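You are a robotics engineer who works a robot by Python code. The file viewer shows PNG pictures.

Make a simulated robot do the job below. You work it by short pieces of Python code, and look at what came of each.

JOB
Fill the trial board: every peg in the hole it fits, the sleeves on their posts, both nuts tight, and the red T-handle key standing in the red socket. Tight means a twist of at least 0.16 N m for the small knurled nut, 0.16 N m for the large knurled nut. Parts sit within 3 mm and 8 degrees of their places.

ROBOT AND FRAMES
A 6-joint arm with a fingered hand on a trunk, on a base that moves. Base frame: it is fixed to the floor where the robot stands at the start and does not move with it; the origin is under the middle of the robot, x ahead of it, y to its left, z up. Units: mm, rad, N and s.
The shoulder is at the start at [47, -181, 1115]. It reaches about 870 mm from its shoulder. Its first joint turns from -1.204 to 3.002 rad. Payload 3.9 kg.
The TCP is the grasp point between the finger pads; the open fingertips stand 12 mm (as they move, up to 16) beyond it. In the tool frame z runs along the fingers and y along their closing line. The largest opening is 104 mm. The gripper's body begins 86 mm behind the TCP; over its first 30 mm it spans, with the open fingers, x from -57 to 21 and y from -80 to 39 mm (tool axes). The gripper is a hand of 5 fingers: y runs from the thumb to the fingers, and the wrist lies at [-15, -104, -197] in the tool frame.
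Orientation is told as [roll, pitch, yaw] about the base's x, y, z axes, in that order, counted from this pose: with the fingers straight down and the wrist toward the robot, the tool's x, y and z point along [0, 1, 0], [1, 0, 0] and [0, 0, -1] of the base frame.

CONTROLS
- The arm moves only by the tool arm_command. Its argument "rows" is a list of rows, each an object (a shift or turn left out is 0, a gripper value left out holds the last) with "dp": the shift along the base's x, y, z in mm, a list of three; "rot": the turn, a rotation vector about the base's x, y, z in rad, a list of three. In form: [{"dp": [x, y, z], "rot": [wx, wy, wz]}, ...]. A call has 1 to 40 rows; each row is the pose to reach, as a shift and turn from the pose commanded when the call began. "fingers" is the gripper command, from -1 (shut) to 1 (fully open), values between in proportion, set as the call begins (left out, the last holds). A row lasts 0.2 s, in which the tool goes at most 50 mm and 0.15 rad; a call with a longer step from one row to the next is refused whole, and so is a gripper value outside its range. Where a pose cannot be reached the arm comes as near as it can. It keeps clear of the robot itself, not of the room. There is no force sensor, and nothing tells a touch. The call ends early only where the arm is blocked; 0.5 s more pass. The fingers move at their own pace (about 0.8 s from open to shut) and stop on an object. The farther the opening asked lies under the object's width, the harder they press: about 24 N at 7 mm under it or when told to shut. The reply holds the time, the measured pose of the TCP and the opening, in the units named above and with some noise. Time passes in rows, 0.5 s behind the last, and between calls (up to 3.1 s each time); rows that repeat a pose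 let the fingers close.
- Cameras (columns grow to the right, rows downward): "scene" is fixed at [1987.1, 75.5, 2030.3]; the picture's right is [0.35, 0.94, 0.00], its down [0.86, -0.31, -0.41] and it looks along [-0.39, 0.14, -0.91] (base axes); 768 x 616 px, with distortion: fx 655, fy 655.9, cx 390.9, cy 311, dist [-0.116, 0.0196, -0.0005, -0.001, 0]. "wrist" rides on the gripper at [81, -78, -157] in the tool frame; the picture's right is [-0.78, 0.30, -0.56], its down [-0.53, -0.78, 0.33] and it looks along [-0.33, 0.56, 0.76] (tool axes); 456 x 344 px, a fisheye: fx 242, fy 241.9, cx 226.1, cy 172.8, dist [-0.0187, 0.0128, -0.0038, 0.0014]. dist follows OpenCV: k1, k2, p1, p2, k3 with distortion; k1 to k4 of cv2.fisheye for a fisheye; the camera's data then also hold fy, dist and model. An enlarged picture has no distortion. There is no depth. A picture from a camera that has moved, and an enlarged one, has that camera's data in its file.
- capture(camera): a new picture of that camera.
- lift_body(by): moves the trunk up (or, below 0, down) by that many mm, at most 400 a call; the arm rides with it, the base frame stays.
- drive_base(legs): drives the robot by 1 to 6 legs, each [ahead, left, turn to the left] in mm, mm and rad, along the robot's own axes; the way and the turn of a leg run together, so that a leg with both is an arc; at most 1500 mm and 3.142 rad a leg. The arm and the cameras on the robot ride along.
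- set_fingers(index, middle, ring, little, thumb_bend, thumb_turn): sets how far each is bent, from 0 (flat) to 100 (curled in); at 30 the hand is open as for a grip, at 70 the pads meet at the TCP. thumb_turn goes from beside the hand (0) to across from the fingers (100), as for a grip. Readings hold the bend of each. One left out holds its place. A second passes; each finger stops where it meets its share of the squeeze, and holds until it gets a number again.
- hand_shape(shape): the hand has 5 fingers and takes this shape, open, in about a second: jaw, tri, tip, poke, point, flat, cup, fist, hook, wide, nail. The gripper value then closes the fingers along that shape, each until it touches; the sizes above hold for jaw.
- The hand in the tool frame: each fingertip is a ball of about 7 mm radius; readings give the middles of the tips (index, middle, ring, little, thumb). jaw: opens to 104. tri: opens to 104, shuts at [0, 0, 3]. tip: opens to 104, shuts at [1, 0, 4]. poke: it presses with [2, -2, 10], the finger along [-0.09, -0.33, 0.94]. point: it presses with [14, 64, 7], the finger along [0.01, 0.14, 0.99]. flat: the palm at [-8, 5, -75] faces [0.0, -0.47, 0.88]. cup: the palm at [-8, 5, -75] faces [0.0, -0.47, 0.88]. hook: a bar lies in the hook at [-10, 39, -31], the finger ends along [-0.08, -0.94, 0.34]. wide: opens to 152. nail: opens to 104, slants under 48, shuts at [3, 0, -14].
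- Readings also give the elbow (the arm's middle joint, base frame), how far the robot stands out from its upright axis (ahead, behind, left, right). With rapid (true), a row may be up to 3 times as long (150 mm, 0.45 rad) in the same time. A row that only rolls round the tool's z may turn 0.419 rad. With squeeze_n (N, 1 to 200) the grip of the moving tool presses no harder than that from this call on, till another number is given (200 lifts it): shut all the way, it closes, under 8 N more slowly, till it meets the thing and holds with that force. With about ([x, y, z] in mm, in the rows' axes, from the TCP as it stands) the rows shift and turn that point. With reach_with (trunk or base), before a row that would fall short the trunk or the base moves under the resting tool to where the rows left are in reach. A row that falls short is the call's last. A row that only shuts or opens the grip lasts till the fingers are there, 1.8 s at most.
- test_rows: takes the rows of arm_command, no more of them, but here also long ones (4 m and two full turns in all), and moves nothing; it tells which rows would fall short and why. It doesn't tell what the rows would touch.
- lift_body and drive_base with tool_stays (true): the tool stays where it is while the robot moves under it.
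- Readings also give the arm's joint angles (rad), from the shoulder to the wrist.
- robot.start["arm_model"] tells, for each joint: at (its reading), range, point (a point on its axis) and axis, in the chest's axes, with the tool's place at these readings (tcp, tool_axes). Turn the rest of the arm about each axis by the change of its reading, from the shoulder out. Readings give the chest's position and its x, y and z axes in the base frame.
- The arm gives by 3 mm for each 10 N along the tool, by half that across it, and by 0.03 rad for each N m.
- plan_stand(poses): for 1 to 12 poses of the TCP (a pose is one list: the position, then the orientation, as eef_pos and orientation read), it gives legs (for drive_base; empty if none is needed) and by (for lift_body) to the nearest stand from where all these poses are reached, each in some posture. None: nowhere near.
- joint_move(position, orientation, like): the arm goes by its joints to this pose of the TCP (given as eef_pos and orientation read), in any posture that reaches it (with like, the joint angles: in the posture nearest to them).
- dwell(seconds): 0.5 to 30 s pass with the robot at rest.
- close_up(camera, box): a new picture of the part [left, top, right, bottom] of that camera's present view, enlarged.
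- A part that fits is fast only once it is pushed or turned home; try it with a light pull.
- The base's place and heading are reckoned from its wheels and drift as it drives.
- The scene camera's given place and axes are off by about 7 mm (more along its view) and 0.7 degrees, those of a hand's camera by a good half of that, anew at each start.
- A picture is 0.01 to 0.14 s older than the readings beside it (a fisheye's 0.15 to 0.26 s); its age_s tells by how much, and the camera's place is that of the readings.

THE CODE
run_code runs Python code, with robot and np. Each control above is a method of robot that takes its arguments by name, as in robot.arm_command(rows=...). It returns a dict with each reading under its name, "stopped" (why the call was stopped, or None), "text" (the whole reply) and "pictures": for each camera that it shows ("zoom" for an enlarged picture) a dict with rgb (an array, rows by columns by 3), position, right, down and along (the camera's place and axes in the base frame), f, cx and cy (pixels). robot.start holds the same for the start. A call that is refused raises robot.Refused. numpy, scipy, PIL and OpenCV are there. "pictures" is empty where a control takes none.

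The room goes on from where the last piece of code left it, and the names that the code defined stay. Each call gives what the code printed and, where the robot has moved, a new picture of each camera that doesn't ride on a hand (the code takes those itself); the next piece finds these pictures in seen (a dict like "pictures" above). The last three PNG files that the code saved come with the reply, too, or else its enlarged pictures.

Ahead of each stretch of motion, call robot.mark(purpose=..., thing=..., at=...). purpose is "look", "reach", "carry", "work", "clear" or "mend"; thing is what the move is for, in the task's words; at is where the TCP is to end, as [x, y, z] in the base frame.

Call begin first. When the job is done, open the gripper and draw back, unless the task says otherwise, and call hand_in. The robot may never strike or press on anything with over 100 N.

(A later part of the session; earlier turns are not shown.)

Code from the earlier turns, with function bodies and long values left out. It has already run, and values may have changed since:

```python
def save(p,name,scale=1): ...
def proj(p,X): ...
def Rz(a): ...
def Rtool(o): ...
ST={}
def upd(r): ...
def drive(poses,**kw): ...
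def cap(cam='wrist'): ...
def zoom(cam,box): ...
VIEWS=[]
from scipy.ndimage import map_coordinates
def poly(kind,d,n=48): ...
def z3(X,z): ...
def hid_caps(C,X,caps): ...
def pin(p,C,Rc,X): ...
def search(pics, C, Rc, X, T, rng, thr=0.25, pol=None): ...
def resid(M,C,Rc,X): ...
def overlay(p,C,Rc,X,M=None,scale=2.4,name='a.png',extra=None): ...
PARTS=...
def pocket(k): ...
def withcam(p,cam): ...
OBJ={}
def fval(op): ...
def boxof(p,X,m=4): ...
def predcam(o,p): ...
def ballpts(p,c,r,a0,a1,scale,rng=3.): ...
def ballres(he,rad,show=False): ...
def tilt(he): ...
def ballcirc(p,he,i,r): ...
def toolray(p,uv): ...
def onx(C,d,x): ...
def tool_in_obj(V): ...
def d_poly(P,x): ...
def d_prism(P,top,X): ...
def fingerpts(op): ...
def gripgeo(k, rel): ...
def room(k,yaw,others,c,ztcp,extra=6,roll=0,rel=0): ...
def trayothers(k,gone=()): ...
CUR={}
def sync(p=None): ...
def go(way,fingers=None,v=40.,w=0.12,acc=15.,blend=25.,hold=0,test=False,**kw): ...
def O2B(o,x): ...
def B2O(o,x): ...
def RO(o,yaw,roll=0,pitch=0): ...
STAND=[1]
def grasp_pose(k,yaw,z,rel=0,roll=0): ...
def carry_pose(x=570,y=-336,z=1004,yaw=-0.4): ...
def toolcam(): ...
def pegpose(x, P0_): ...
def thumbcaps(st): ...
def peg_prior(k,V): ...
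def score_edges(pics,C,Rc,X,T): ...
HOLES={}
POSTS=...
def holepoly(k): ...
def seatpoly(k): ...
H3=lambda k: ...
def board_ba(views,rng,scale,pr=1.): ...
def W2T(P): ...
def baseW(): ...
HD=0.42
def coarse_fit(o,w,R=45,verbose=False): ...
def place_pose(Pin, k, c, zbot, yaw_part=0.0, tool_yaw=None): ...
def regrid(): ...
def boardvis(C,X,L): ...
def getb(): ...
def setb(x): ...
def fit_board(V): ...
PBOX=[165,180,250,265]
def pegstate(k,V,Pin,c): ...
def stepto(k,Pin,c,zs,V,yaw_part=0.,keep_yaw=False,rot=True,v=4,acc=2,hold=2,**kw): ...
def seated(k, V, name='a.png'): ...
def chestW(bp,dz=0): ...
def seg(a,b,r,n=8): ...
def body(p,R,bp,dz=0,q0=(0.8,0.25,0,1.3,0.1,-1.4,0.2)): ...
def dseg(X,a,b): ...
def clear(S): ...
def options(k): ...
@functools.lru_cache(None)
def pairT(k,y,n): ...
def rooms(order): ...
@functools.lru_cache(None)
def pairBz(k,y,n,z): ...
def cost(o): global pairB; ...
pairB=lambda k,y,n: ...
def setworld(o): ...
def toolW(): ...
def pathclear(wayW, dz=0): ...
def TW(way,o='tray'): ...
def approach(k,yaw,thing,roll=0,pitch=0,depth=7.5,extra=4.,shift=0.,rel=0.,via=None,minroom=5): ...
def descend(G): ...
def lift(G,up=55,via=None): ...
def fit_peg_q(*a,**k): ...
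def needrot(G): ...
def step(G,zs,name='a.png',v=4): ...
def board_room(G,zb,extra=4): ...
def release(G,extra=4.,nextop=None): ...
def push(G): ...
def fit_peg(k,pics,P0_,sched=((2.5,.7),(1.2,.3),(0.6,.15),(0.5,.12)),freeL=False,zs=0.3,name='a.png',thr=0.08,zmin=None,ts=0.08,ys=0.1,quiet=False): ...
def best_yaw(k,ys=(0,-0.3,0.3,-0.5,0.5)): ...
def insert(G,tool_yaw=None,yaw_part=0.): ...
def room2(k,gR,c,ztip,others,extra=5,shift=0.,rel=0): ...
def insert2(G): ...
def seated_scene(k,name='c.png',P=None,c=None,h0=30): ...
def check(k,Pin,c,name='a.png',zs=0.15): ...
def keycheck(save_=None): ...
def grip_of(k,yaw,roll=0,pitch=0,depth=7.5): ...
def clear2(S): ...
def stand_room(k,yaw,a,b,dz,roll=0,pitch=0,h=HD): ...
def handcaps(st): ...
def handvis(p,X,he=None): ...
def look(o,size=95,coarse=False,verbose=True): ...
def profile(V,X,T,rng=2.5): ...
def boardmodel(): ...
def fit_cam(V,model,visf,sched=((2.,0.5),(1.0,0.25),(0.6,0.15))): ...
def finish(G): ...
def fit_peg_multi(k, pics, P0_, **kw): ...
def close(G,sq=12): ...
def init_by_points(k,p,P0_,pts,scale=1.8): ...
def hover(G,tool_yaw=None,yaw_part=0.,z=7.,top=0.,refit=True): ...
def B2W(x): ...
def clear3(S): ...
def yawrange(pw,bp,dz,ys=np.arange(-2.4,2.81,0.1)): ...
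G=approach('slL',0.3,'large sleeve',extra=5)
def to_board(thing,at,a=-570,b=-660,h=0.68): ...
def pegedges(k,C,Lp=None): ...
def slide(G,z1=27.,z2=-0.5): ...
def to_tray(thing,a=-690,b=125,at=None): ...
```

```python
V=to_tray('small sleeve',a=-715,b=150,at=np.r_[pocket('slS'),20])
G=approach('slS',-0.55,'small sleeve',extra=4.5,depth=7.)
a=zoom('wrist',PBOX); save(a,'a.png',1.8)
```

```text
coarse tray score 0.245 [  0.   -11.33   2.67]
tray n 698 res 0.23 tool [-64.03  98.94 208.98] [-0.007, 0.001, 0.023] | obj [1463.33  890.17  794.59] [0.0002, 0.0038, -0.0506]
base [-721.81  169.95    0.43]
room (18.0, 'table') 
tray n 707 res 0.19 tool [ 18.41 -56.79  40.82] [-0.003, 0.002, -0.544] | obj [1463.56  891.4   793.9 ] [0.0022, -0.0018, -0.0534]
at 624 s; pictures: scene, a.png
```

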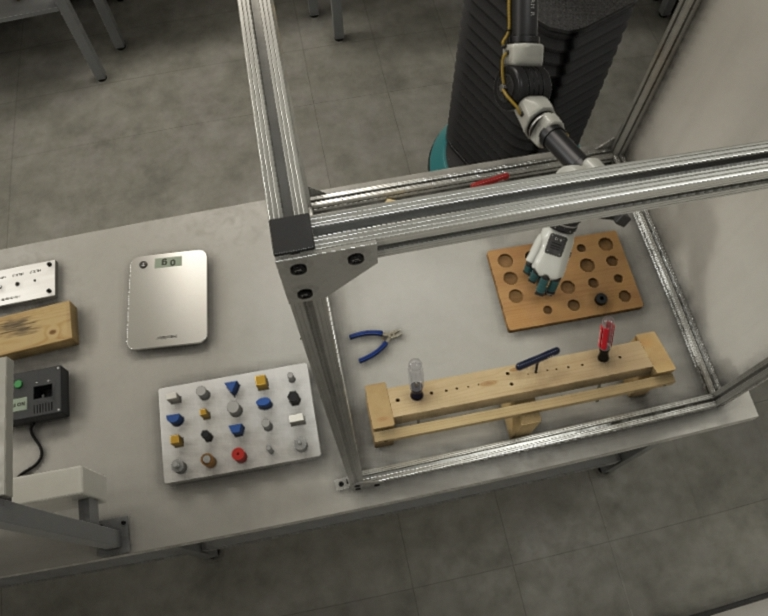

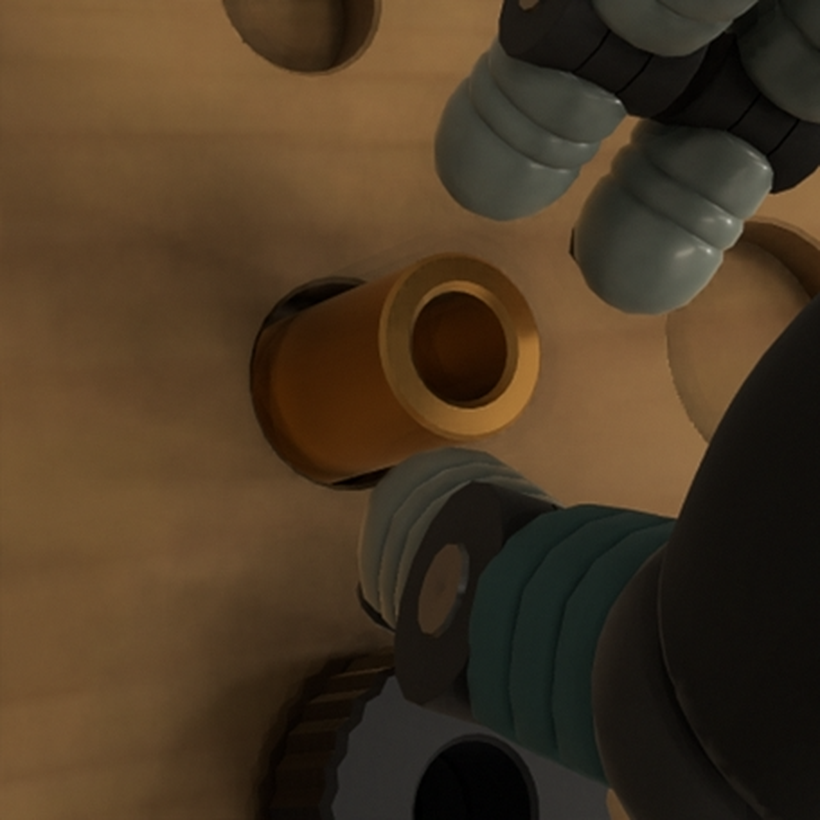

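```python
PARTS['slS']['cham']=0.6
w=cap(); u=proj(withcam(w,V['cam']) if False else w,O2B('tray',np.r_[pocket('nutL'),14])); zn=zoom('wrist',[u[0]-40,u[1]-40,u[0]+40,u[1]+40]); 
from PIL import Image
Image.fromarray((255*(zn['rgb']/255.)**0.5).astype(np.uint8)).resize((820,820),Image.BICUBIC).save('b.png')
descend(G); close(G)
```

```text
tray n 685 res 0.23 tool [ 21.03 -58.42  20.75] [-0.004, 0.003, -0.554] | obj [1464.93  890.46  794.6 ] [0.0016, -0.0007, -0.0538]
want [ 20.7  -57.52  20.5 ] tips [  9.1  16.6   3.8  -8.9  17.    3.2  -0.5 -19.2   3.5]
tray n 661 res 0.22 tool [ 20.95 -57.48  20.3 ] [0.007, -0.002, -0.554] | obj [1464.96  890.96  794.88] [0.0038, -0.0011, -0.0528]
open 10.1 tips [  9.7  10.6   3.8  -9.5  12.    4.    1.2 -13.    2.9]
peg slS top [ 0.03  0.25 -3.69] bottom [-0.24  0.79 28.31] turn [-0.019, -0.002, -0.0]  sil 17/0.08 top 25/0.05
turned in the grip by [-0.019, -0.002, -0.0]
at 627 s; pictures: scene, b.png, a.png
```

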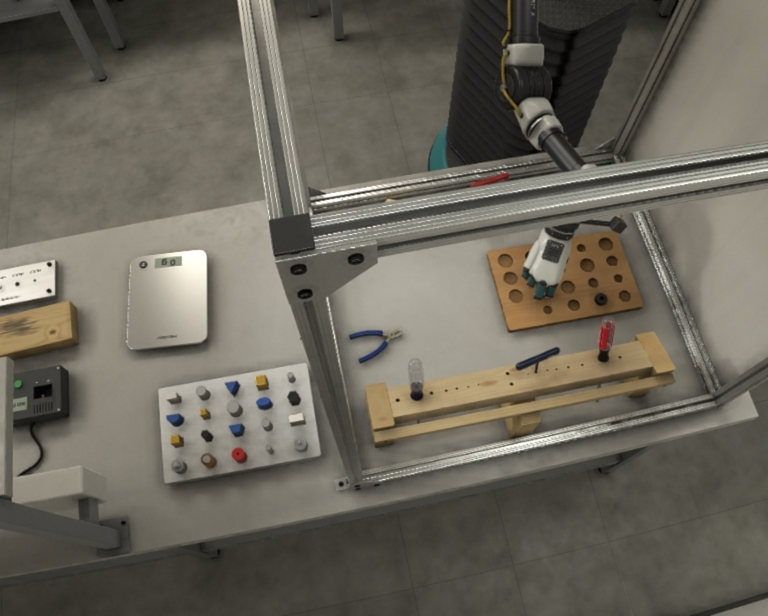

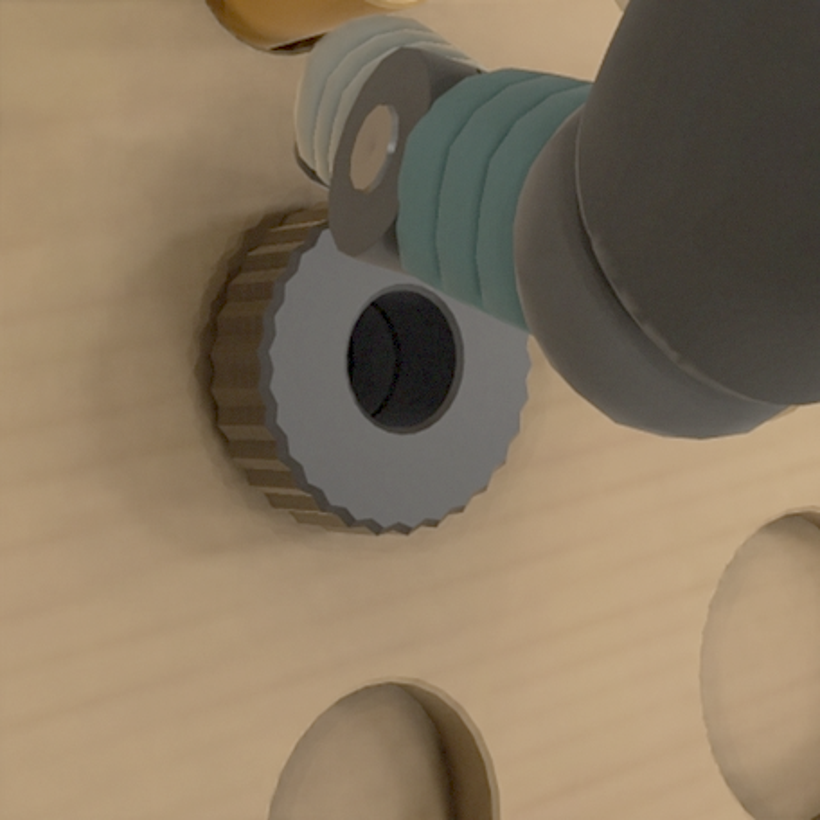

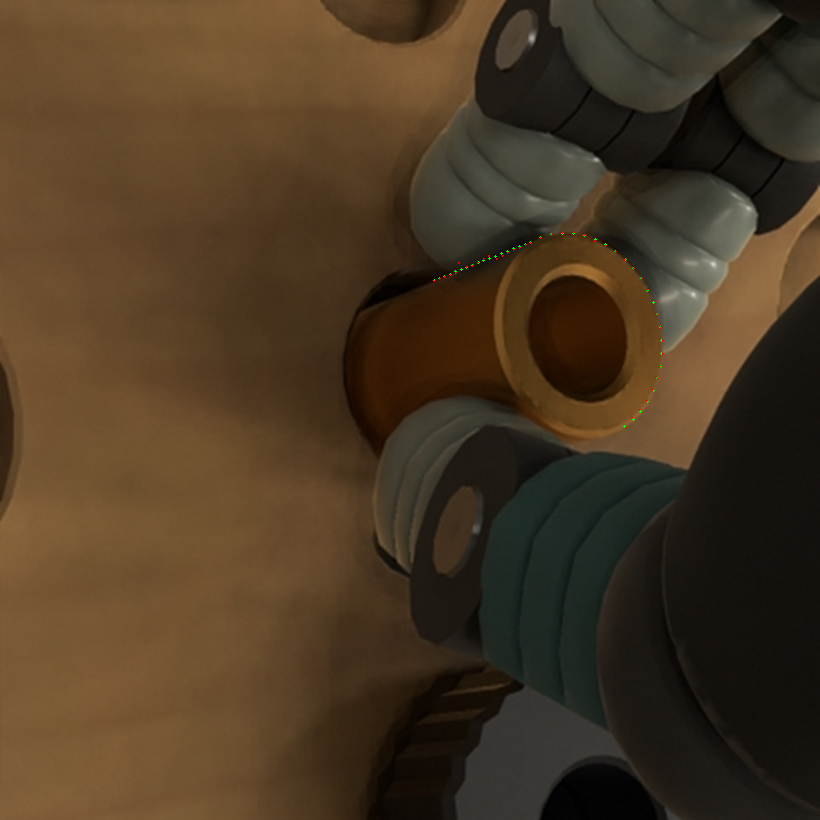

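```python
lift(G); keycheck()
V=to_board('small sleeve',np.r_[POSTS['slS']['c'],28],b=-650)
c=POSTS['slS']['c']
for yaw in (0.2,): print(go(TW([(np.r_[c,110],Rtool([0,0,yaw])),(np.r_[c,26],None)],'board'),test=True)['text'][:150])
```

```text
room on the way up (28.0, 'panel')
peg slS top [-0.06  0.77 -3.67] bottom [ 0.    0.13 28.32] turn [0.037, 0.01, 0.0]  bot 16/0.00 sil 28/0.02 top 28/0.04
open 11.4
key: red px 0 6620 shared 0
coarse board score 0.237 [ 0.    7.33 -8.  ]
board n 287 res 0.07 tool [-112.75  145.75  201.18] [-0.004, -0.003, 0.255] | obj [1617.21  154.54  804.29] [0.0001, 0.0006, -0.0477]
base [-588.04 -651.8     0.66]
every row is in reach
fingertips at the last pose, as now bent (base frame): [[1711.0, -50.0, 825.0], [1711.0, -68.0, 826.0], [1696.0, -84.0, 895.0],
at 642 s; pictures: scene, b.png
```

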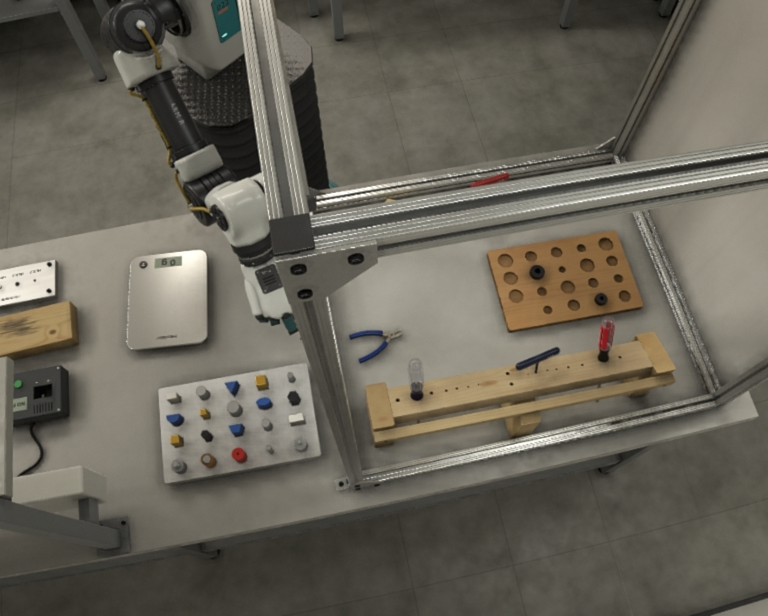

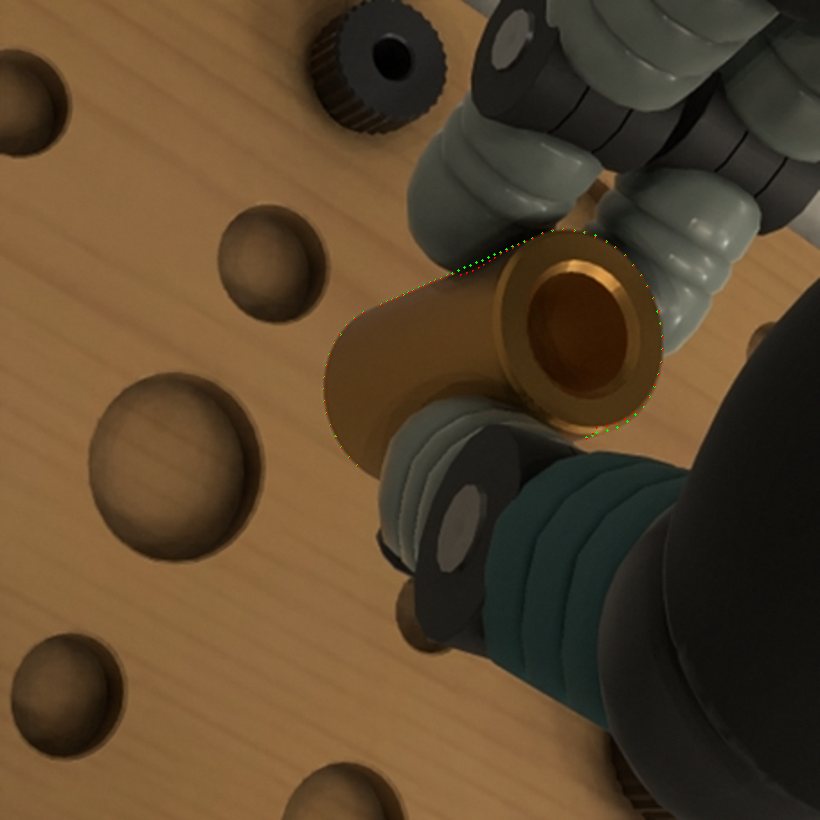

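```python
keycheck()
hover(G,tool_yaw=0.2,top=35,z=6)
step(G,[38,35.0])
```

```text
key: red px 0 6598 shared 0
peg slS top [ 0.14  0.1  -3.67] bottom [ 0.25  0.27 28.33] turn [-0.026, 0.001, -0.0]  bot 16/0.01 sil 26/0.04 top 27/0.03
peg slS top [-0.21  0.33 -3.67] bottom [ 0.69  0.45 28.32] turn [0.002, 0.025, 0.0]  bot 18/0.08 sil 25/0.04 top 28/0.04
  board n 427 res 0.07 tool [70.72 55.   69.35] [-0.004, 0.0, 0.201] open 12.1
  -> slS bottom off [ 0.56 -2.34 41.03] top off [ 0.61 -3.12 73.02] yaw 0.754
peg slS top [ 0.25  0.52 -3.66] bottom [ 0.53  0.5  28.34] turn [0.004, -0.02, 0.0]  bot 18/0.04 sil 27/0.08 top 28/0.06
  board n 447 res 0.07 tool [68.64 58.56 64.01] [-0.021, 0.009, 0.2] open 11.2
  -> slS bottom off [-1.57  0.55 35.67] top off [-1.36  0.99 67.66] yaw 0.753
at 646 s; pictures: scene, a.png
```

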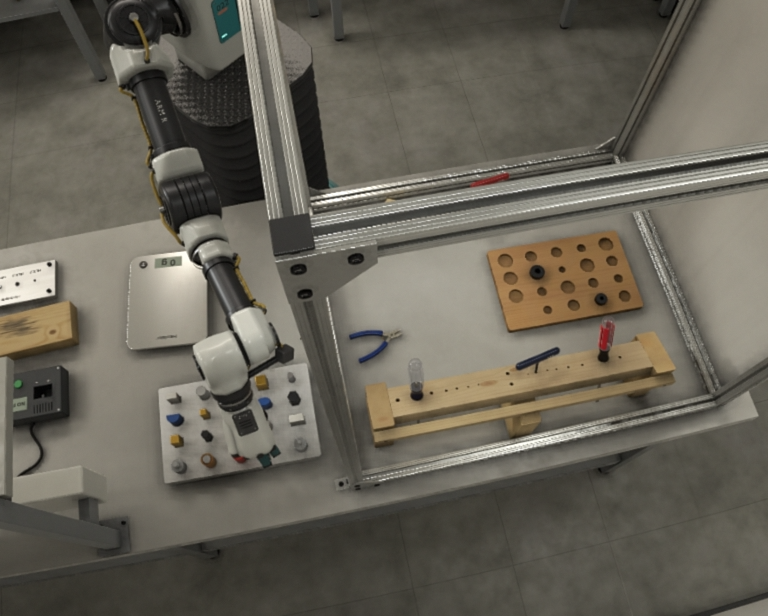

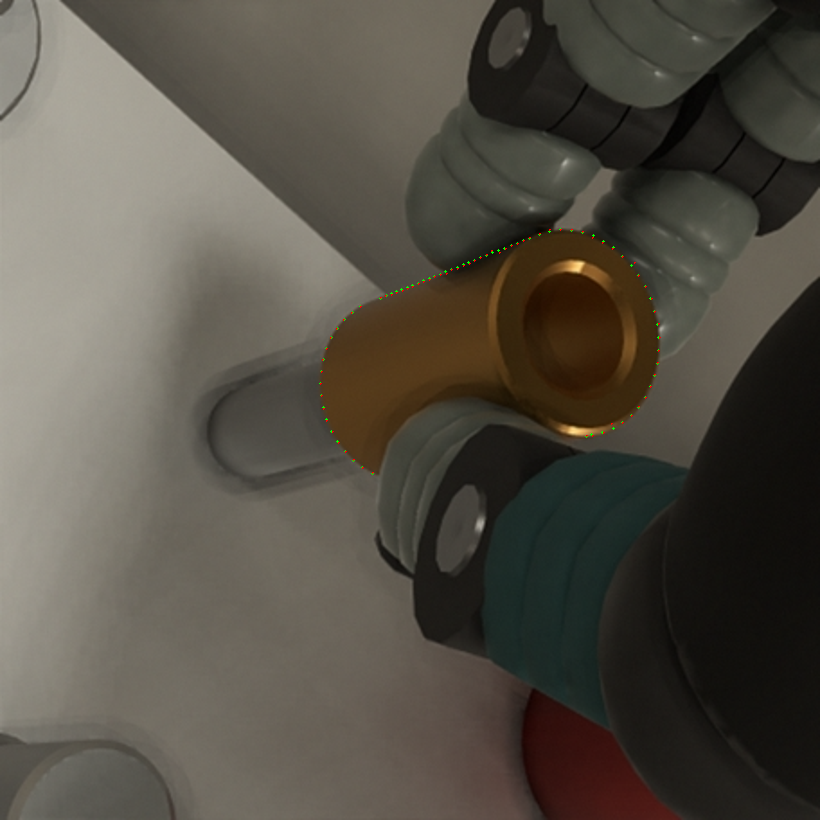

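```python
def slide(G,z1=27.,z2=-0.5):
    k=G['k']; robot.mark(purpose='work',thing=G['thing'],at=[float(a) for a in O2B('board',np.r_[G['c'],28])])
    step(G,[34.8,33,z1],v=4); b,t,y=G['s']
    if b[2]>z1+1.5 or np.linalg.norm(b[:2])>1.6 or np.linalg.norm(t[:2])>2.2: print('NOT ON'); return False
    stepto(k,G['P'],G['c'],[z2],G['V'],G['yp'],keep_yaw=True,rot=False,v=7,acc=2.5)
    G['V'],G['P'],G['s']=check(k,G['P'],G['c'],name='b.png'); return G['s'][0][2]<1.5
print(slide(G))
```

```text
peg slS top [ 0.2   0.62 -3.66] bottom [ 0.68 -0.02 28.33] turn [0.019, 0.006, -0.0]  bot 18/0.01 sil 27/0.08 top 28/0.06
  board n 429 res 0.07 tool [70.71 57.39 54.66] [-0.015, 0.0, 0.2] open 11.2
  -> slS bottom off [ 0.16 -0.36 26.32] top off [ 0.8  -0.24 58.32] yaw 0.753
peg slS top [ 0.21  0.07 -3.66] bottom [ 0.54 -0.08 28.34] turn [-0.015, -0.005, 0.0]  bot 16/0.03 sil 26/0.06 top 26/0.03
  board n 370 res 0.05 tool [70.81 57.68 27.63] [-0.014, -0.001, 0.2] open 10.4
  -> slS bottom off [ 0.24 -0.2  -0.71] top off [ 0.35 -0.05 31.29] yaw 0.753
True
at 649 s; pictures: scene, a.png, b.png
```

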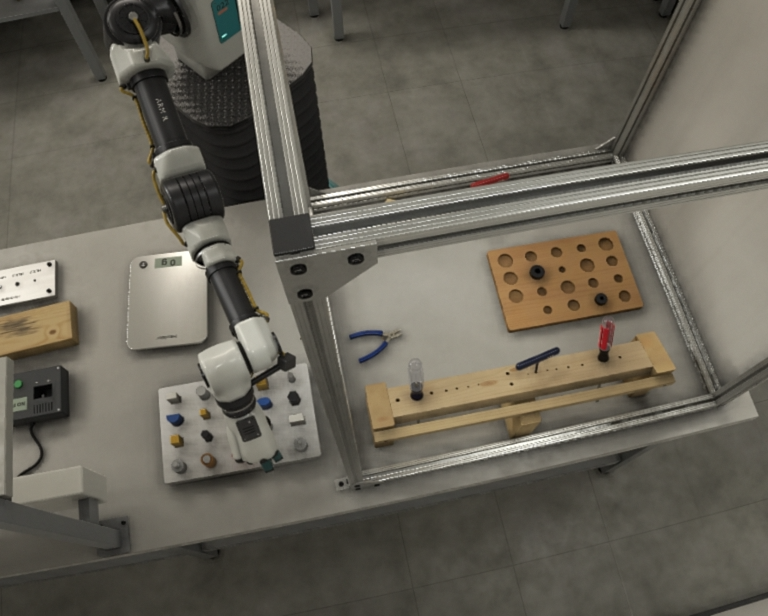

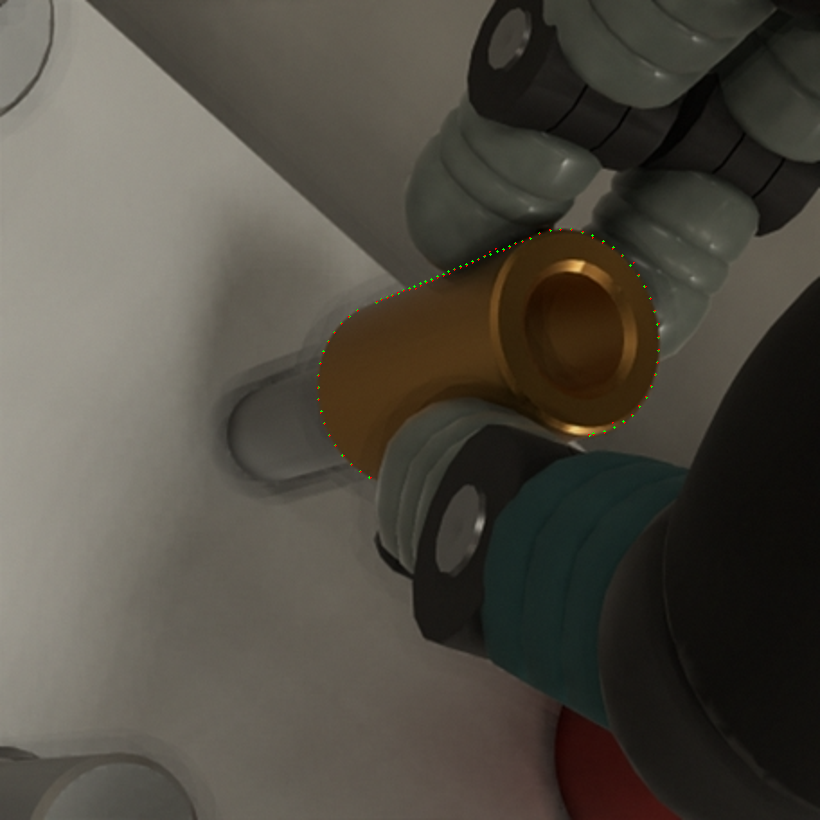

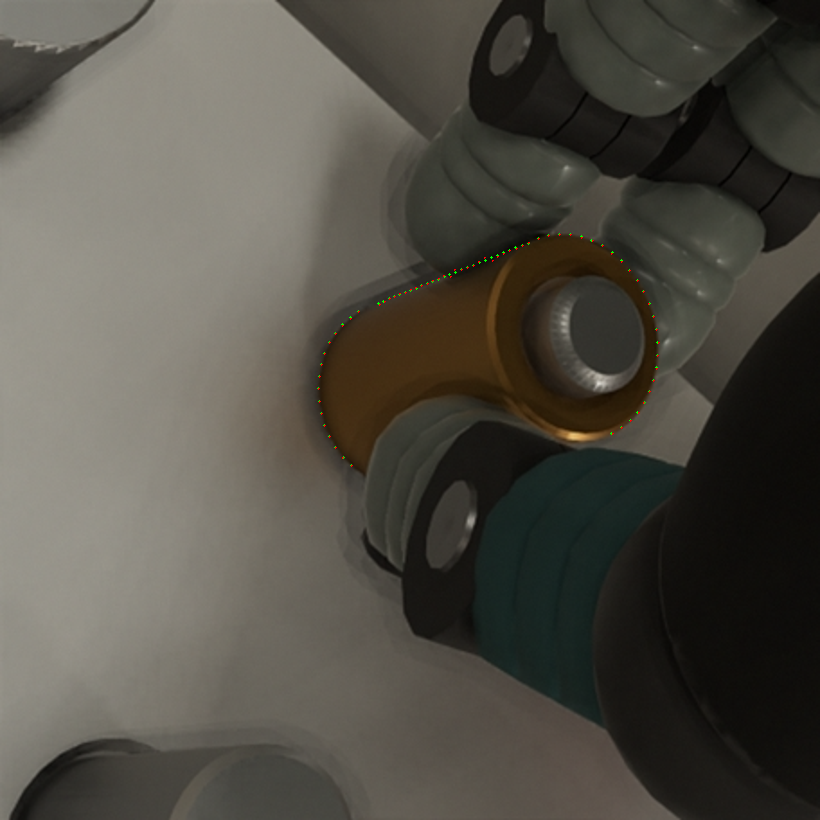

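```python
KEYREF=zoom('scene',[420,130,560,240])
def keycheck(save_=None):
    p=zoom('scene',[420,130,560,240]); m=lambda q:(q['rgb'][...,0].astype(int)>1.8*q['rgb'][...,1])&(q['rgb'][...,0]>70)
    a,b=m(KEYREF),m(p); print('key: red px',a.sum(),b.sum(),'shared',(a&b).sum())
    if save_: save(p,save_)
w=cap(); u=proj(w,O2B('board',np.r_[POSTS['nutS']['c'],28])); ZS=zoom('wrist',[u[0]-38,u[1]-38,u[0]+38,u[1]+38]); ZSV=G['V']; save(ZS,'a.png',2)
POSTS['slS']['on']=(18,36)
V=release(G,extra=5)
h=seated_scene('slS',P=poly('round',[18.])+POSTS['slS']['c'],c=POSTS['slS']['c'],h0=32)
```

```text
open 21.9 [  8.3  18.4   3.2  -9.4  18.1   3.9   1.1 -18.8   3.2]
board n 310 res 0.08 tool [-114.15  150.58  200.21] [-0.001, -0.001, 0.255] | obj [1616.99  155.59  803.33] [-0.0, 0.0001, -0.0493]
scene: top of slS at 31.0 score 0.37
at 654 s; pictures: scene, a.png, c.png
```

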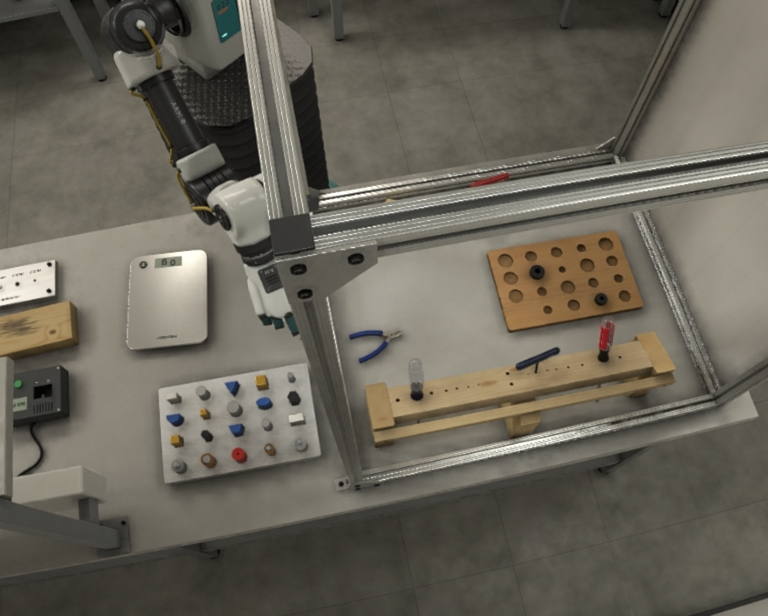

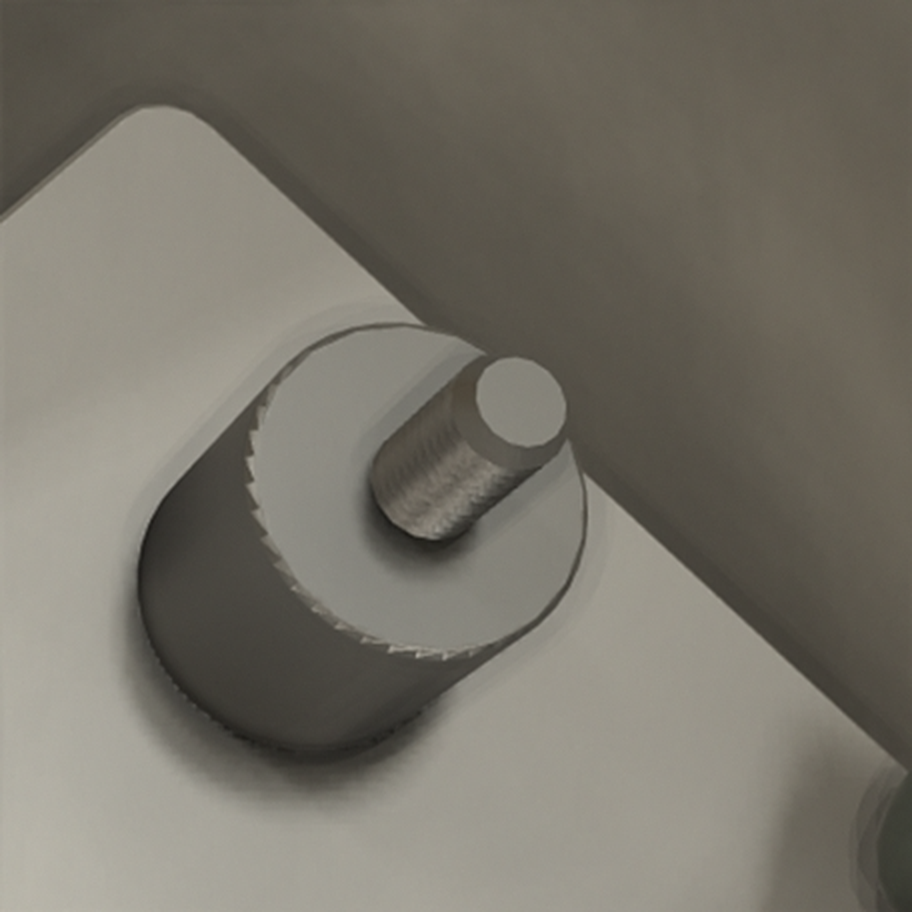

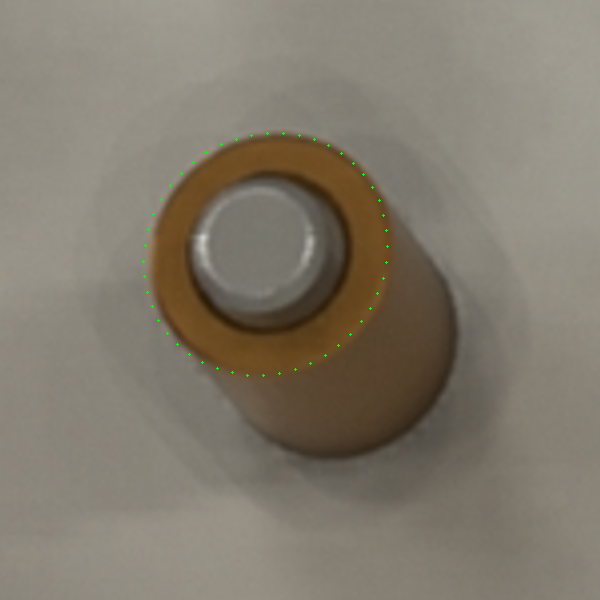

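```python
tB,RB=OBJ['board']; tT,RTt=OBJ['tray']
for yaw in (-0.2,0,0.2):
    print(yaw,[ (a_,b_,stand_room('nutS',yaw,a_,b_,0)) for a_,b_ in ((-690,155),(-690,125),(-670,140),(-710,140))])
pw=B2W(np.r_[POSTS['nutS']['c'],40])
for h,dz in ((0.8,-60),(0.8,-100),(0.8,-130),(0.9,-60),(0.9,-100),(1.0,-80)):
    print(h,dz,' | '.join('%d: %s %s %s %s'%(b,*sum(yawrange(pw,(-585,b,h),dz),())) for b in (-580,-620,-660,-700)))
for k in ('nutS','nutL'):
    o=[(n,seatpoly(n),30) for n,h in HOLES.items()]+[(n,poly('round',[q['on'][0] if 'on' in q else d],24)+q['c'],h) for n,q in POSTS.items() for d,h in q['cyl'] if n!=k]
    print(k,gripgeo(k,0),[(y,room2(k,Rtool([0,0,y]),POSTS[k]['c'],33,o,extra=10)) for y in (-1.2,-0.9,-0.5,0,0.5,0.9,1.3)])
```

```text
-0.2 [(-690, 155, (51.0, 'panel')), (-690, 125, (51.0, 'panel')), (-670, 140, (51.0, 'panel')), (-710, 140, (51.0, 'panel'))]
0 [(-690, 155, (68.0, 'panel')), (-690, 125, (68.0, 'panel')), (-670, 140, (68.0, 'panel')), (-710, 140, (68.0, 'panel'))]
0.2 [(-690, 155, (71.0, 'key')), (-690, 125, (67.0, 'key')), (-670, 140, (62.0, 'key')), (-710, 140, (77.0, 'key'))]
0.8 -60 -580: -0.9 str 1.0 ik2 | -620: -0.8 ik2 1.0 ik2 | -660: -0.6 str 0.9 ik2 | -700: -0.4 str 0.9 ik2
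0.8 -100 -580: -1.0 str 1.1 ik4 | -620: -0.9 str 1.1 ik2 | -660: -0.8 str 1.1 ik2 | -700: -0.6 str 1.0 ik2
0.8 -130 -580: -1.0 posts 1.1 str | -620: -1.0 str 1.2 ik2 | -660: -0.9 ik2 1.1 str | -700: -0.7 str 1.1 ik2
0.9 -60 -580: -1.0 str 1.1 ik2 | -620: -0.9 str 1.1 ik2 | -660: -0.8 str 1.0 str | -700: -0.6 str 1.0 ik2
0.9 -100 -580: -1.0 posts 1.2 ik2 | -620: -1.0 posts 1.2 ik4 | -660: -0.9 str 1.2 ik2 | -700: -0.8 str 1.1 ik2
1.0 -80 -580: -1.0 posts 1.2 ik2 | -620: -1.0 posts 1.2 ik4 | -660: -1.0 str 1.2 ik2 | -700: -0.9 ik2 1.2 ik2
nutS (np.float64(23.09999999999938), np.float64(0.25000000000001565)) [(-1.2, (6.4, 'slS')), (-0.9, (13.4, 'slS')), (-0.5, (11.8, 'rectL')), (0, (8.7, 'rectL')), (0.5, (11.5, 'rectL')), (0.9, (18.9, 'rectL')), (1.3, (13.9, 'slS'))]
nutL (np.float64(28.999999999999464), np.float64(0.10000000000001352)) [(-1.2, (11.8, 'slL')), (-0.9, (18.9, 'slL')), (-0.5, (10.0, 'sq16')), (0, (5.7, 'sq16')), (0.5, (9.6, 'sq16')), (0.9, (13.2, 'slL')), (1.3, (7.3, 'slL'))]
at 654 s; pictures: none, as the robot has not moved
```

```python
V=to_tray('small knurled nut',a=-685,b=135,at=np.r_[pocket('nutS'),13])
G=approach('nutS',0.0,'small knurled nut',extra=6,depth=4.3)
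a=zoom('wrist',PBOX)
def bright(p,name,scale=1.8,g=0.55):
    im=Image.fromarray((255*(p['rgb']/255.)**g).astype(np.uint8)); im=im.resize((int(im.width*scale),int(im.height*scale)),Image.BICUBIC)
    if name: im.save(name)
    return im
bright(a,'a.png'); VH=VIEWS[-1]; aH=a
```

```text
coarse tray score 0.246 [ 0.   -8.67  1.33]
tray n 900 res 0.24 tool [-29.1   65.28 208.3 ] [-0.002, -0.002, 0.032] | obj [1462.72  884.5   794.3 ] [0.0032, 0.0021, -0.0571]
base [-689.28  136.01    0.43]
room (11.0, 'table') 
tray n 691 res 0.19 tool [65.48 58.03 30.7 ] [0.004, -0.002, 0.001] | obj [1463.    885.24  793.69] [-0.0002, 0.0003, -0.0581]
at 667 s; pictures: scene, a.png
```

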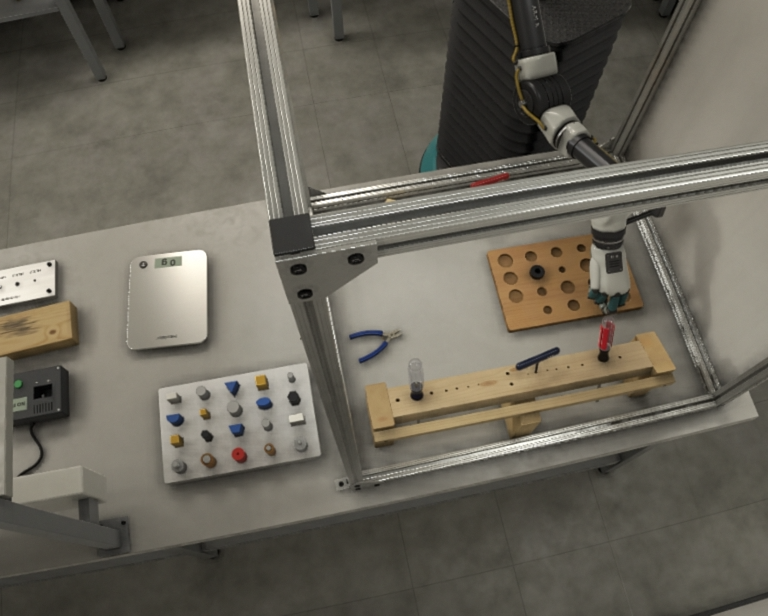

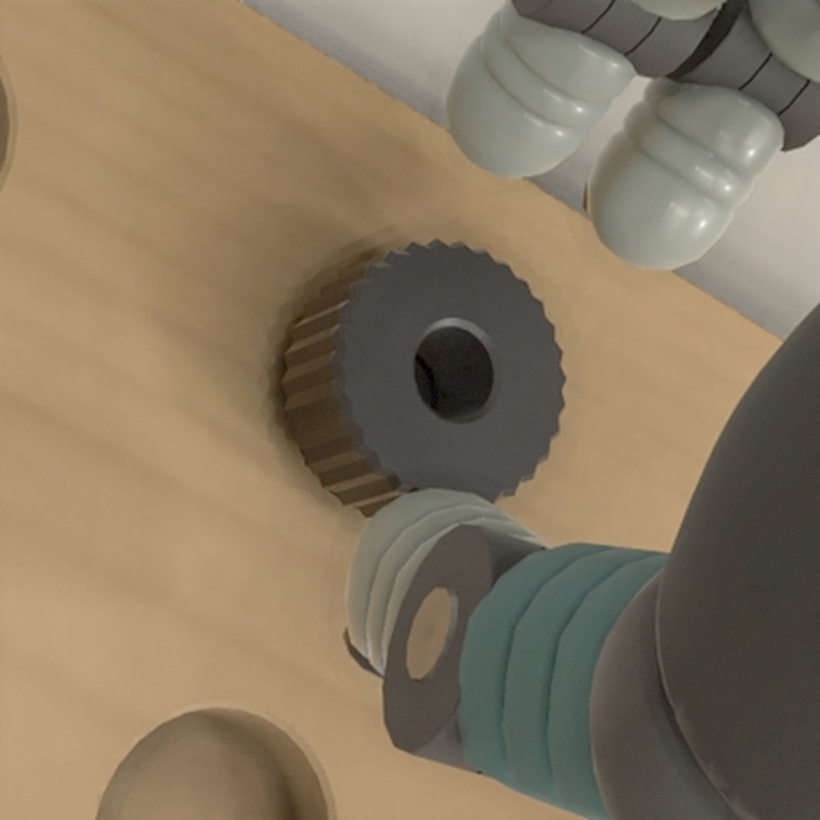

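```python
def topview(p,cam,c,z,half=17,s=24,g=0.55,R=np.eye(3)):
    n=int(2*half*s); xs=(np.arange(n)-n/2+0.5)/s; A,Bb=np.meshgrid(-xs,-xs,indexing='ij')
    X=np.c_[A.ravel(),Bb.ravel(),np.zeros(n*n)]@R.T+np.r_[c,z]; uv=pin(p,cam[0],cam[1],X)
    im=np.stack([map_coordinates(p['rgb'][...,i].astype(float),[uv[:,1],uv[:,0]],order=1).reshape(n,n) for i in range(3)],-1)
    return (255*(im/255.)**g).astype(np.uint8)
from PIL import ImageDraw
c=pocket('nutS')+PARTS['nutS']['off']; im=Image.fromarray(topview(aH,VH['cam'],c,14.)); d=ImageDraw.Draw(im); m=im.width/2
for r in (4,5,11,12):
    for t in np.arange(0,2*np.pi,0.1): d.point((m+24*r*np.cos(t),m+24*r*np.sin(t)),fill=(0,255,0))
im.save('a.png')
```

```text
at 667 s; pictures: a.png
```

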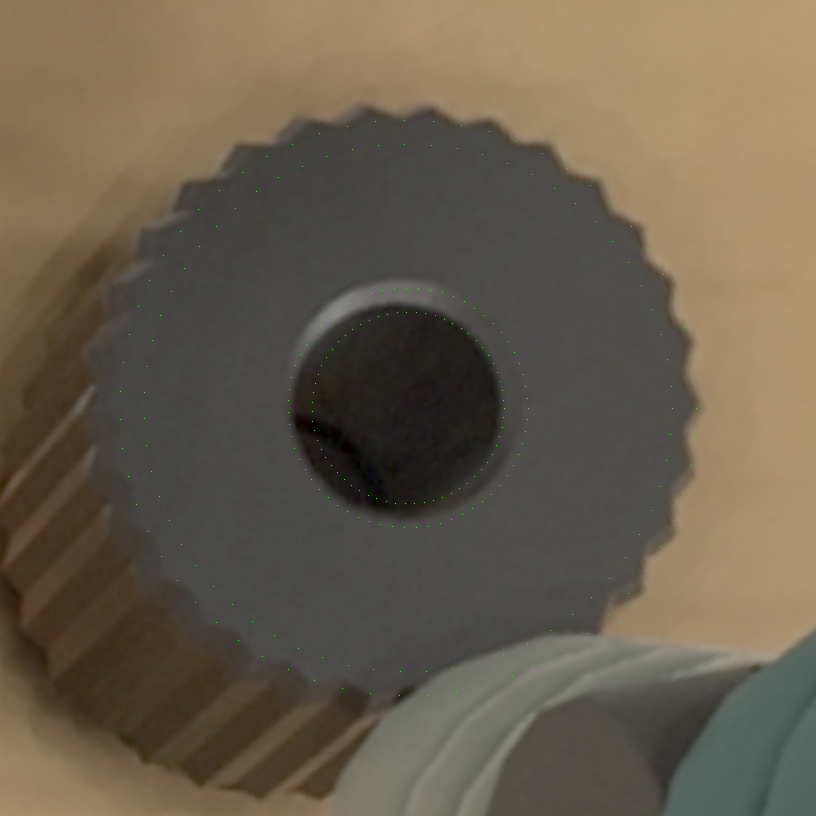

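```python
def radial(p,cam,c,z,th,rs):
    X=np.stack([c[0]+np.cos(th)[:,None]*rs,c[1]+np.sin(th)[:,None]*rs,np.full((len(th),len(rs)),z)],-1).reshape(-1,3); uv=pin(p,cam[0],cam[1],X)
    g=np.sqrt(p['rgb'].astype(float)).sum(-1); return map_coordinates(g,[uv[:,1],uv[:,0]],order=1).reshape(len(th),len(rs))
c2=c+[0.4,0.1]; th=np.arange(-2.1,0.4,0.01); rs=np.arange(10.5,14,0.02); I=radial(aH,VH['cam'],c2,13.6,th,rs); rr=rs[np.argmax(np.gradient(I,axis=1),1)]
print(rr.min(),rr.max(),rr.mean()); r0=rr-np.polyval(np.polyfit(th,rr,2),th)
print([(N,round(abs((r0*np.exp(1j*N*th)).mean()),3)) for N in range(22,38)])
```

```text
11.779999999999973 12.759999999999952 12.211599999999963
[(22, np.float64(0.008)), (23, np.float64(0.031)), (24, np.float64(0.019)), (25, np.float64(0.02)), (26, np.float64(0.042)), (27, np.float64(0.019)), (28, np.float64(0.05)), (29, np.float64(0.098)), (30, np.float64(0.099)), (31, np.float64(0.059)), (32, np.float64(0.019)), (33, np.float64(0.008)), (34, np.float64(0.002)), (35, np.float64(0.011)), (36, np.float64(0.012)), (37, np.float64(0.013))]
at 667 s; pictures: none, as the robot has not moved
```

```python
NUT={'nutS':dict(N=30,r0=11.85,r1=12.55,rb=4.3,rc=4.85,c=0.55,H=14.),'nutL':dict(N=36,r0=14.8,r1=15.6,rb=6.3,rc=6.85,c=0.55,H=14.)}
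def nutedges(g,C):
    N=g['N']; a=np.arange(2*N+1)*np.pi/N; r=np.where(np.arange(2*N+1)%2==0,g['r1'],g['r0']); P=np.c_[r*np.cos(a),r*np.sin(a)]
    x=np.concatenate([P[:-1]*(1-f)+P[1:]*f for f in (0.35,0.65)]); t=np.tile(P[1:]-P[:-1],(2,1)); t/=np.linalg.norm(t,axis=1)[:,None]
    a=np.arange(48)*2*np.pi/48; u=np.c_[np.cos(a),np.sin(a)]; tu=np.c_[-u[:,1],u[:,0]]
    X=np.r_[z3(x,-g['c']),z3(x,-g['H']+g['c']),z3(u*g['rc'],0),z3(u*g['rb'],-g['c'])]; T=z3(np.r_[t,t,tu,tu],0)
    L=np.array(['top']*len(x)+['bot']*len(x)+['cham']*48+['bore']*48)
    d=C[:2]/np.linalg.norm(C[:2]); fa=(X[:,:2]@d)/np.linalg.norm(X[:,:2],axis=1)
    ok=np.where(L=='top',fa<-0.25,np.where(L=='bot',fa>0.45,np.where(L=='cham',fa>0.3,fa<0.1)))
    return X,T,L,ok
def fit_nut(k,p,P0_,cam=None,pr=(2,2,0.3,0.03,0.03,0.2),sched=((1.2,.4),(0.6,.2),(0.35,.1)),name='a.png',free=(),quiet=False,phase=True,use=('top','bot','cham','bore'),thr=0.06,stud=None):
    # P0_: pose of the nut's top centre in the frame of cam (default: the tool)
    Ct,Rtc=toolcam() if cam is None else cam; g=dict(NUT[k]); nf=len(free); x=np.zeros(6+nf); prr=np.r_[pr,[0.5]*nf]
    tc,Rc_=toolcam(); Rto=Rtc.T@Rc_; tto=Ct-Rto@tc      # tool in this frame
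    def model(y,C):
        gg=dict(g); [gg.__setitem__(n,g[n]+y[6+i]) for i,n in enumerate(free)]; return nutedges(gg,C)
    for it,(rng,sc) in enumerate(sched):
        t,R=pegpose(x,P0_); C=R.T@(Ct-t)
        def visible(t,R,X,L,ok):
            Xt=(X@R.T+t-tto)@Rto; ok=ok&np.isin(L,use)&~hid_caps(tc,Xt,thumbcaps(p['st']))
            return ok
        if phase and it==1:
            best=[]
            for ph in np.linspace(-np.pi/g['N'],np.pi/g['N'],16,endpoint=False):
                Rp=R@Rz(ph); Cp=Rp.T@(Ct-t); X,T,L,ok=model(x,Cp); ok=visible(t,Rp,X,L,ok)&np.isin(L,['top','bot'])
                best.append((score_edges([p],Cp,Rtc@Rp,X[ok],T[ok]),ph))
            P0_=(P0_[0],P0_[1]@Rz(max(best)[1])); t,R=pegpose(x,P0_); C=R.T@(Ct-t)
        X,T,L,ok=model(x,C); I=np.where(visible(t,R,X,L,ok))[0]
        if phase and it==0:
            rr_=np.linalg.norm(X[:,:2],axis=1); kn=np.isin(L,['top','bot']); T=T.copy(); T[kn,:2]=np.c_[-X[kn,1],X[kn,0]]/rr_[kn,None]
        M=search([p],C,Rtc@R,X[I],T[I],rng,thr=thr); M[:,0]=I[M[:,0].astype(int)]
        def f(y):
            t,R=pegpose(y,P0_); return resid(M,Ct,Rtc,model(y,C)[0]@R.T+t)
        y=x.copy(); pq=prr.copy()
        if phase and it==0: pq[5]=1e-4; pq[6:]=1e-4
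        for _ in range(3):
            r=f(y); stp=np.array([.01]*3+[1e-4]*3+[.01]*nf); J=np.array([(f(y+np.eye(6+nf)[i]*stp[i])-r)/stp[i] for i in range(6+nf)]).T; dx=np.zeros(6+nf)
            for _2 in range(6):
                w=0.15/(1+((r+J@dx)/sc)**2)/sc**2; H=(J*w[:,None]).T@J+np.diag(1/pq**2); dx=-np.linalg.solve(H,(J*w[:,None]).T@r+y/pq**2)
            y=y+dx
        x=y
    t,R=pegpose(x,P0_); r=f(x); lab=L[M[:,0].astype(int)]
    if name:
        q=dict(p); q['rgb']=(255*(p['rgb']/255.)**0.6).astype(np.uint8); overlay(q,Ct,Rtc,(model(x,C)[0]@R.T+t)[I],M,name=name,scale=1.8)
    if not quiet: print('nut',k,'top',t.round(2),'axis',R[:,2].round(3).tolist(),' '.join('%s %d/%.2f'%(l,(lab==l).sum(),np.median(np.abs(r[lab==l]))) for l in sorted(set(lab))),{n:round(g[n]+x[6+i],2) for i,n in enumerate(free)})
    return t,R
for N in (29,30,31):
    NUT['nutS']['N']=N
    Pn=fit_nut('nutS',aH,(np.r_[c2,14.],np.eye(3)),cam=VH['cam'],pr=(2,2,0.05,0.001,0.001,0.2),free=('r0','r1','rb','rc','H'),name='a.png' if N==30 else None)
NUT['nutS']['N']=30
```

```text
nut nutS top [65.88 58.58 14.  ] axis [-0.0, -0.0, 1.0] bore 26/0.04 bot 34/0.27 cham 20/0.07 top 49/0.09 {'r0': np.float64(11.98), 'r1': np.float64(12.7), 'rb': np.float64(4.22), 'rc': np.float64(4.92), 'H': np.float64(13.93)}
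nut nutS top [65.96 58.51 14.  ] axis [-0.0, -0.0, 1.0] bore 26/0.06 bot 36/0.13 cham 20/0.06 top 50/0.02 {'r0': np.float64(11.92), 'r1': np.float64(12.47), 'rb': np.float64(4.15), 'rc': np.float64(5.02), 'H': np.float64(13.42)}
nut nutS top [65.85 58.58 14.  ] axis [-0.0, 0.0, 1.0] bore 26/0.03 bot 38/0.22 cham 19/0.07 top 52/0.06 {'r0': np.float64(11.97), 'r1': np.float64(12.61), 'rb': np.float64(4.22), 'rc': np.float64(4.9), 'H': np.float64(13.53)}
at 667 s; pictures: a.png
```

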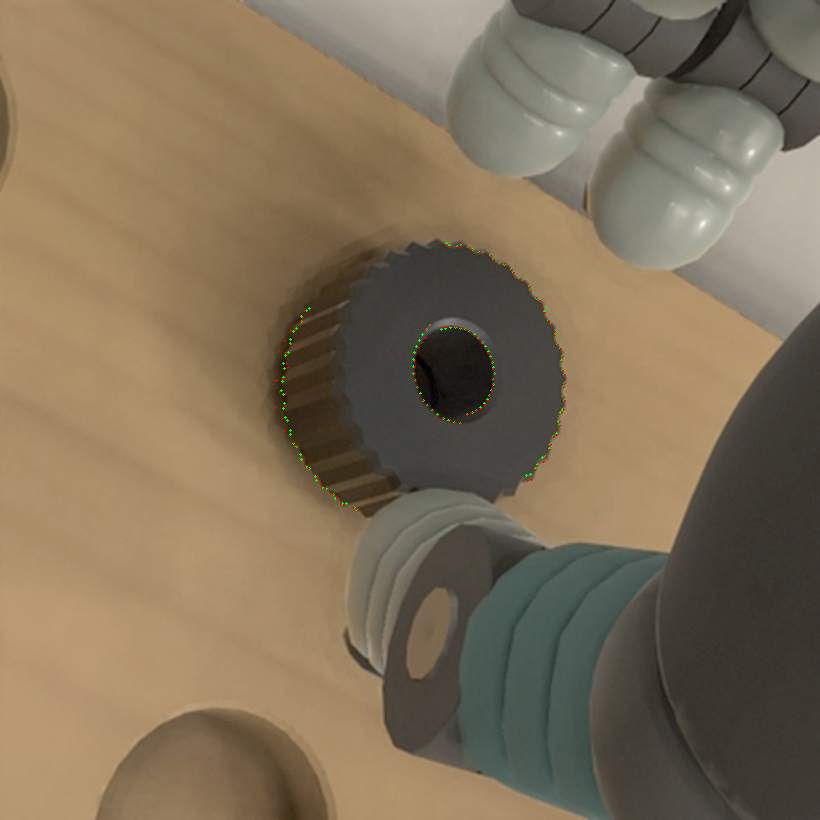

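```python
NUT['nutS'].update(r0=11.92,r1=12.47,rb=4.15,rc=5.0,H=13.7)
def regp(G,c,depth):
    k=G['k']; PARTS[k]['off']=np.array(c)-pocket(k); op,cy=gripgeo(k,0); G['gp']=np.r_[c,PARTS[k]['top']-depth]-G['gR']@np.array([0,cy,3.5])
regp(G,[65.96,58.51],4.3)
def close_nut(G,sq=12):
    k=G['k']; err=np.linalg.norm(G['V0']['tool'][0]-G['gp'])
    tg=TW([(G['gp'],G['gR'])]) if err>0.8 else [(CUR['p'],None)]
    go(tg,fingers=-1,squeeze_n=sq,hold=4); V=look('tray'); a=zoom('wrist',PBOX); G['V']=V; G['pic']=a
    print('open',ST['opening'],'tips',np.array(ST['fingertips'])[[0,1,4]].ravel())
    G['prior']=P=peg_prior(k,V); G['P']=fit_nut(k,a,P,pr=(2,2,0.15,0.02,0.02,0.2)); print('prior',P[0])
descend(G); close_nut(G)
```

```text
tray n 624 res 0.18 tool [65.2  57.68 13.94] [-0.004, 0.003, -0.001] | obj [1462.89  886.66  794.81] [-0.0001, -0.001, -0.0572]
want [65.71 58.51 13.2 ] tips [  8.9  21.8   3.9  -9.3  21.9   3.9   0.5 -22.    2.4]
tray n 613 res 0.19 tool [65.89 58.66 13.65] [0.005, 0.002, -0.0] | obj [1463.98  886.74  794.96] [0.0017, -0.0009, -0.056]
open 16.2 tips [  8.9  15.3   3.6  -8.   16.4   4.9   0.  -17.9   3.3]
nut nutS top [ 0.38  0.54 -0.33] axis [0.011, -0.004, -1.0] bore 26/0.08 bot 28/0.27 cham 20/0.05 top 51/0.03 {}
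prior [-0.15  0.07 -0.35]
at 669 s; pictures: scene, a.png
```

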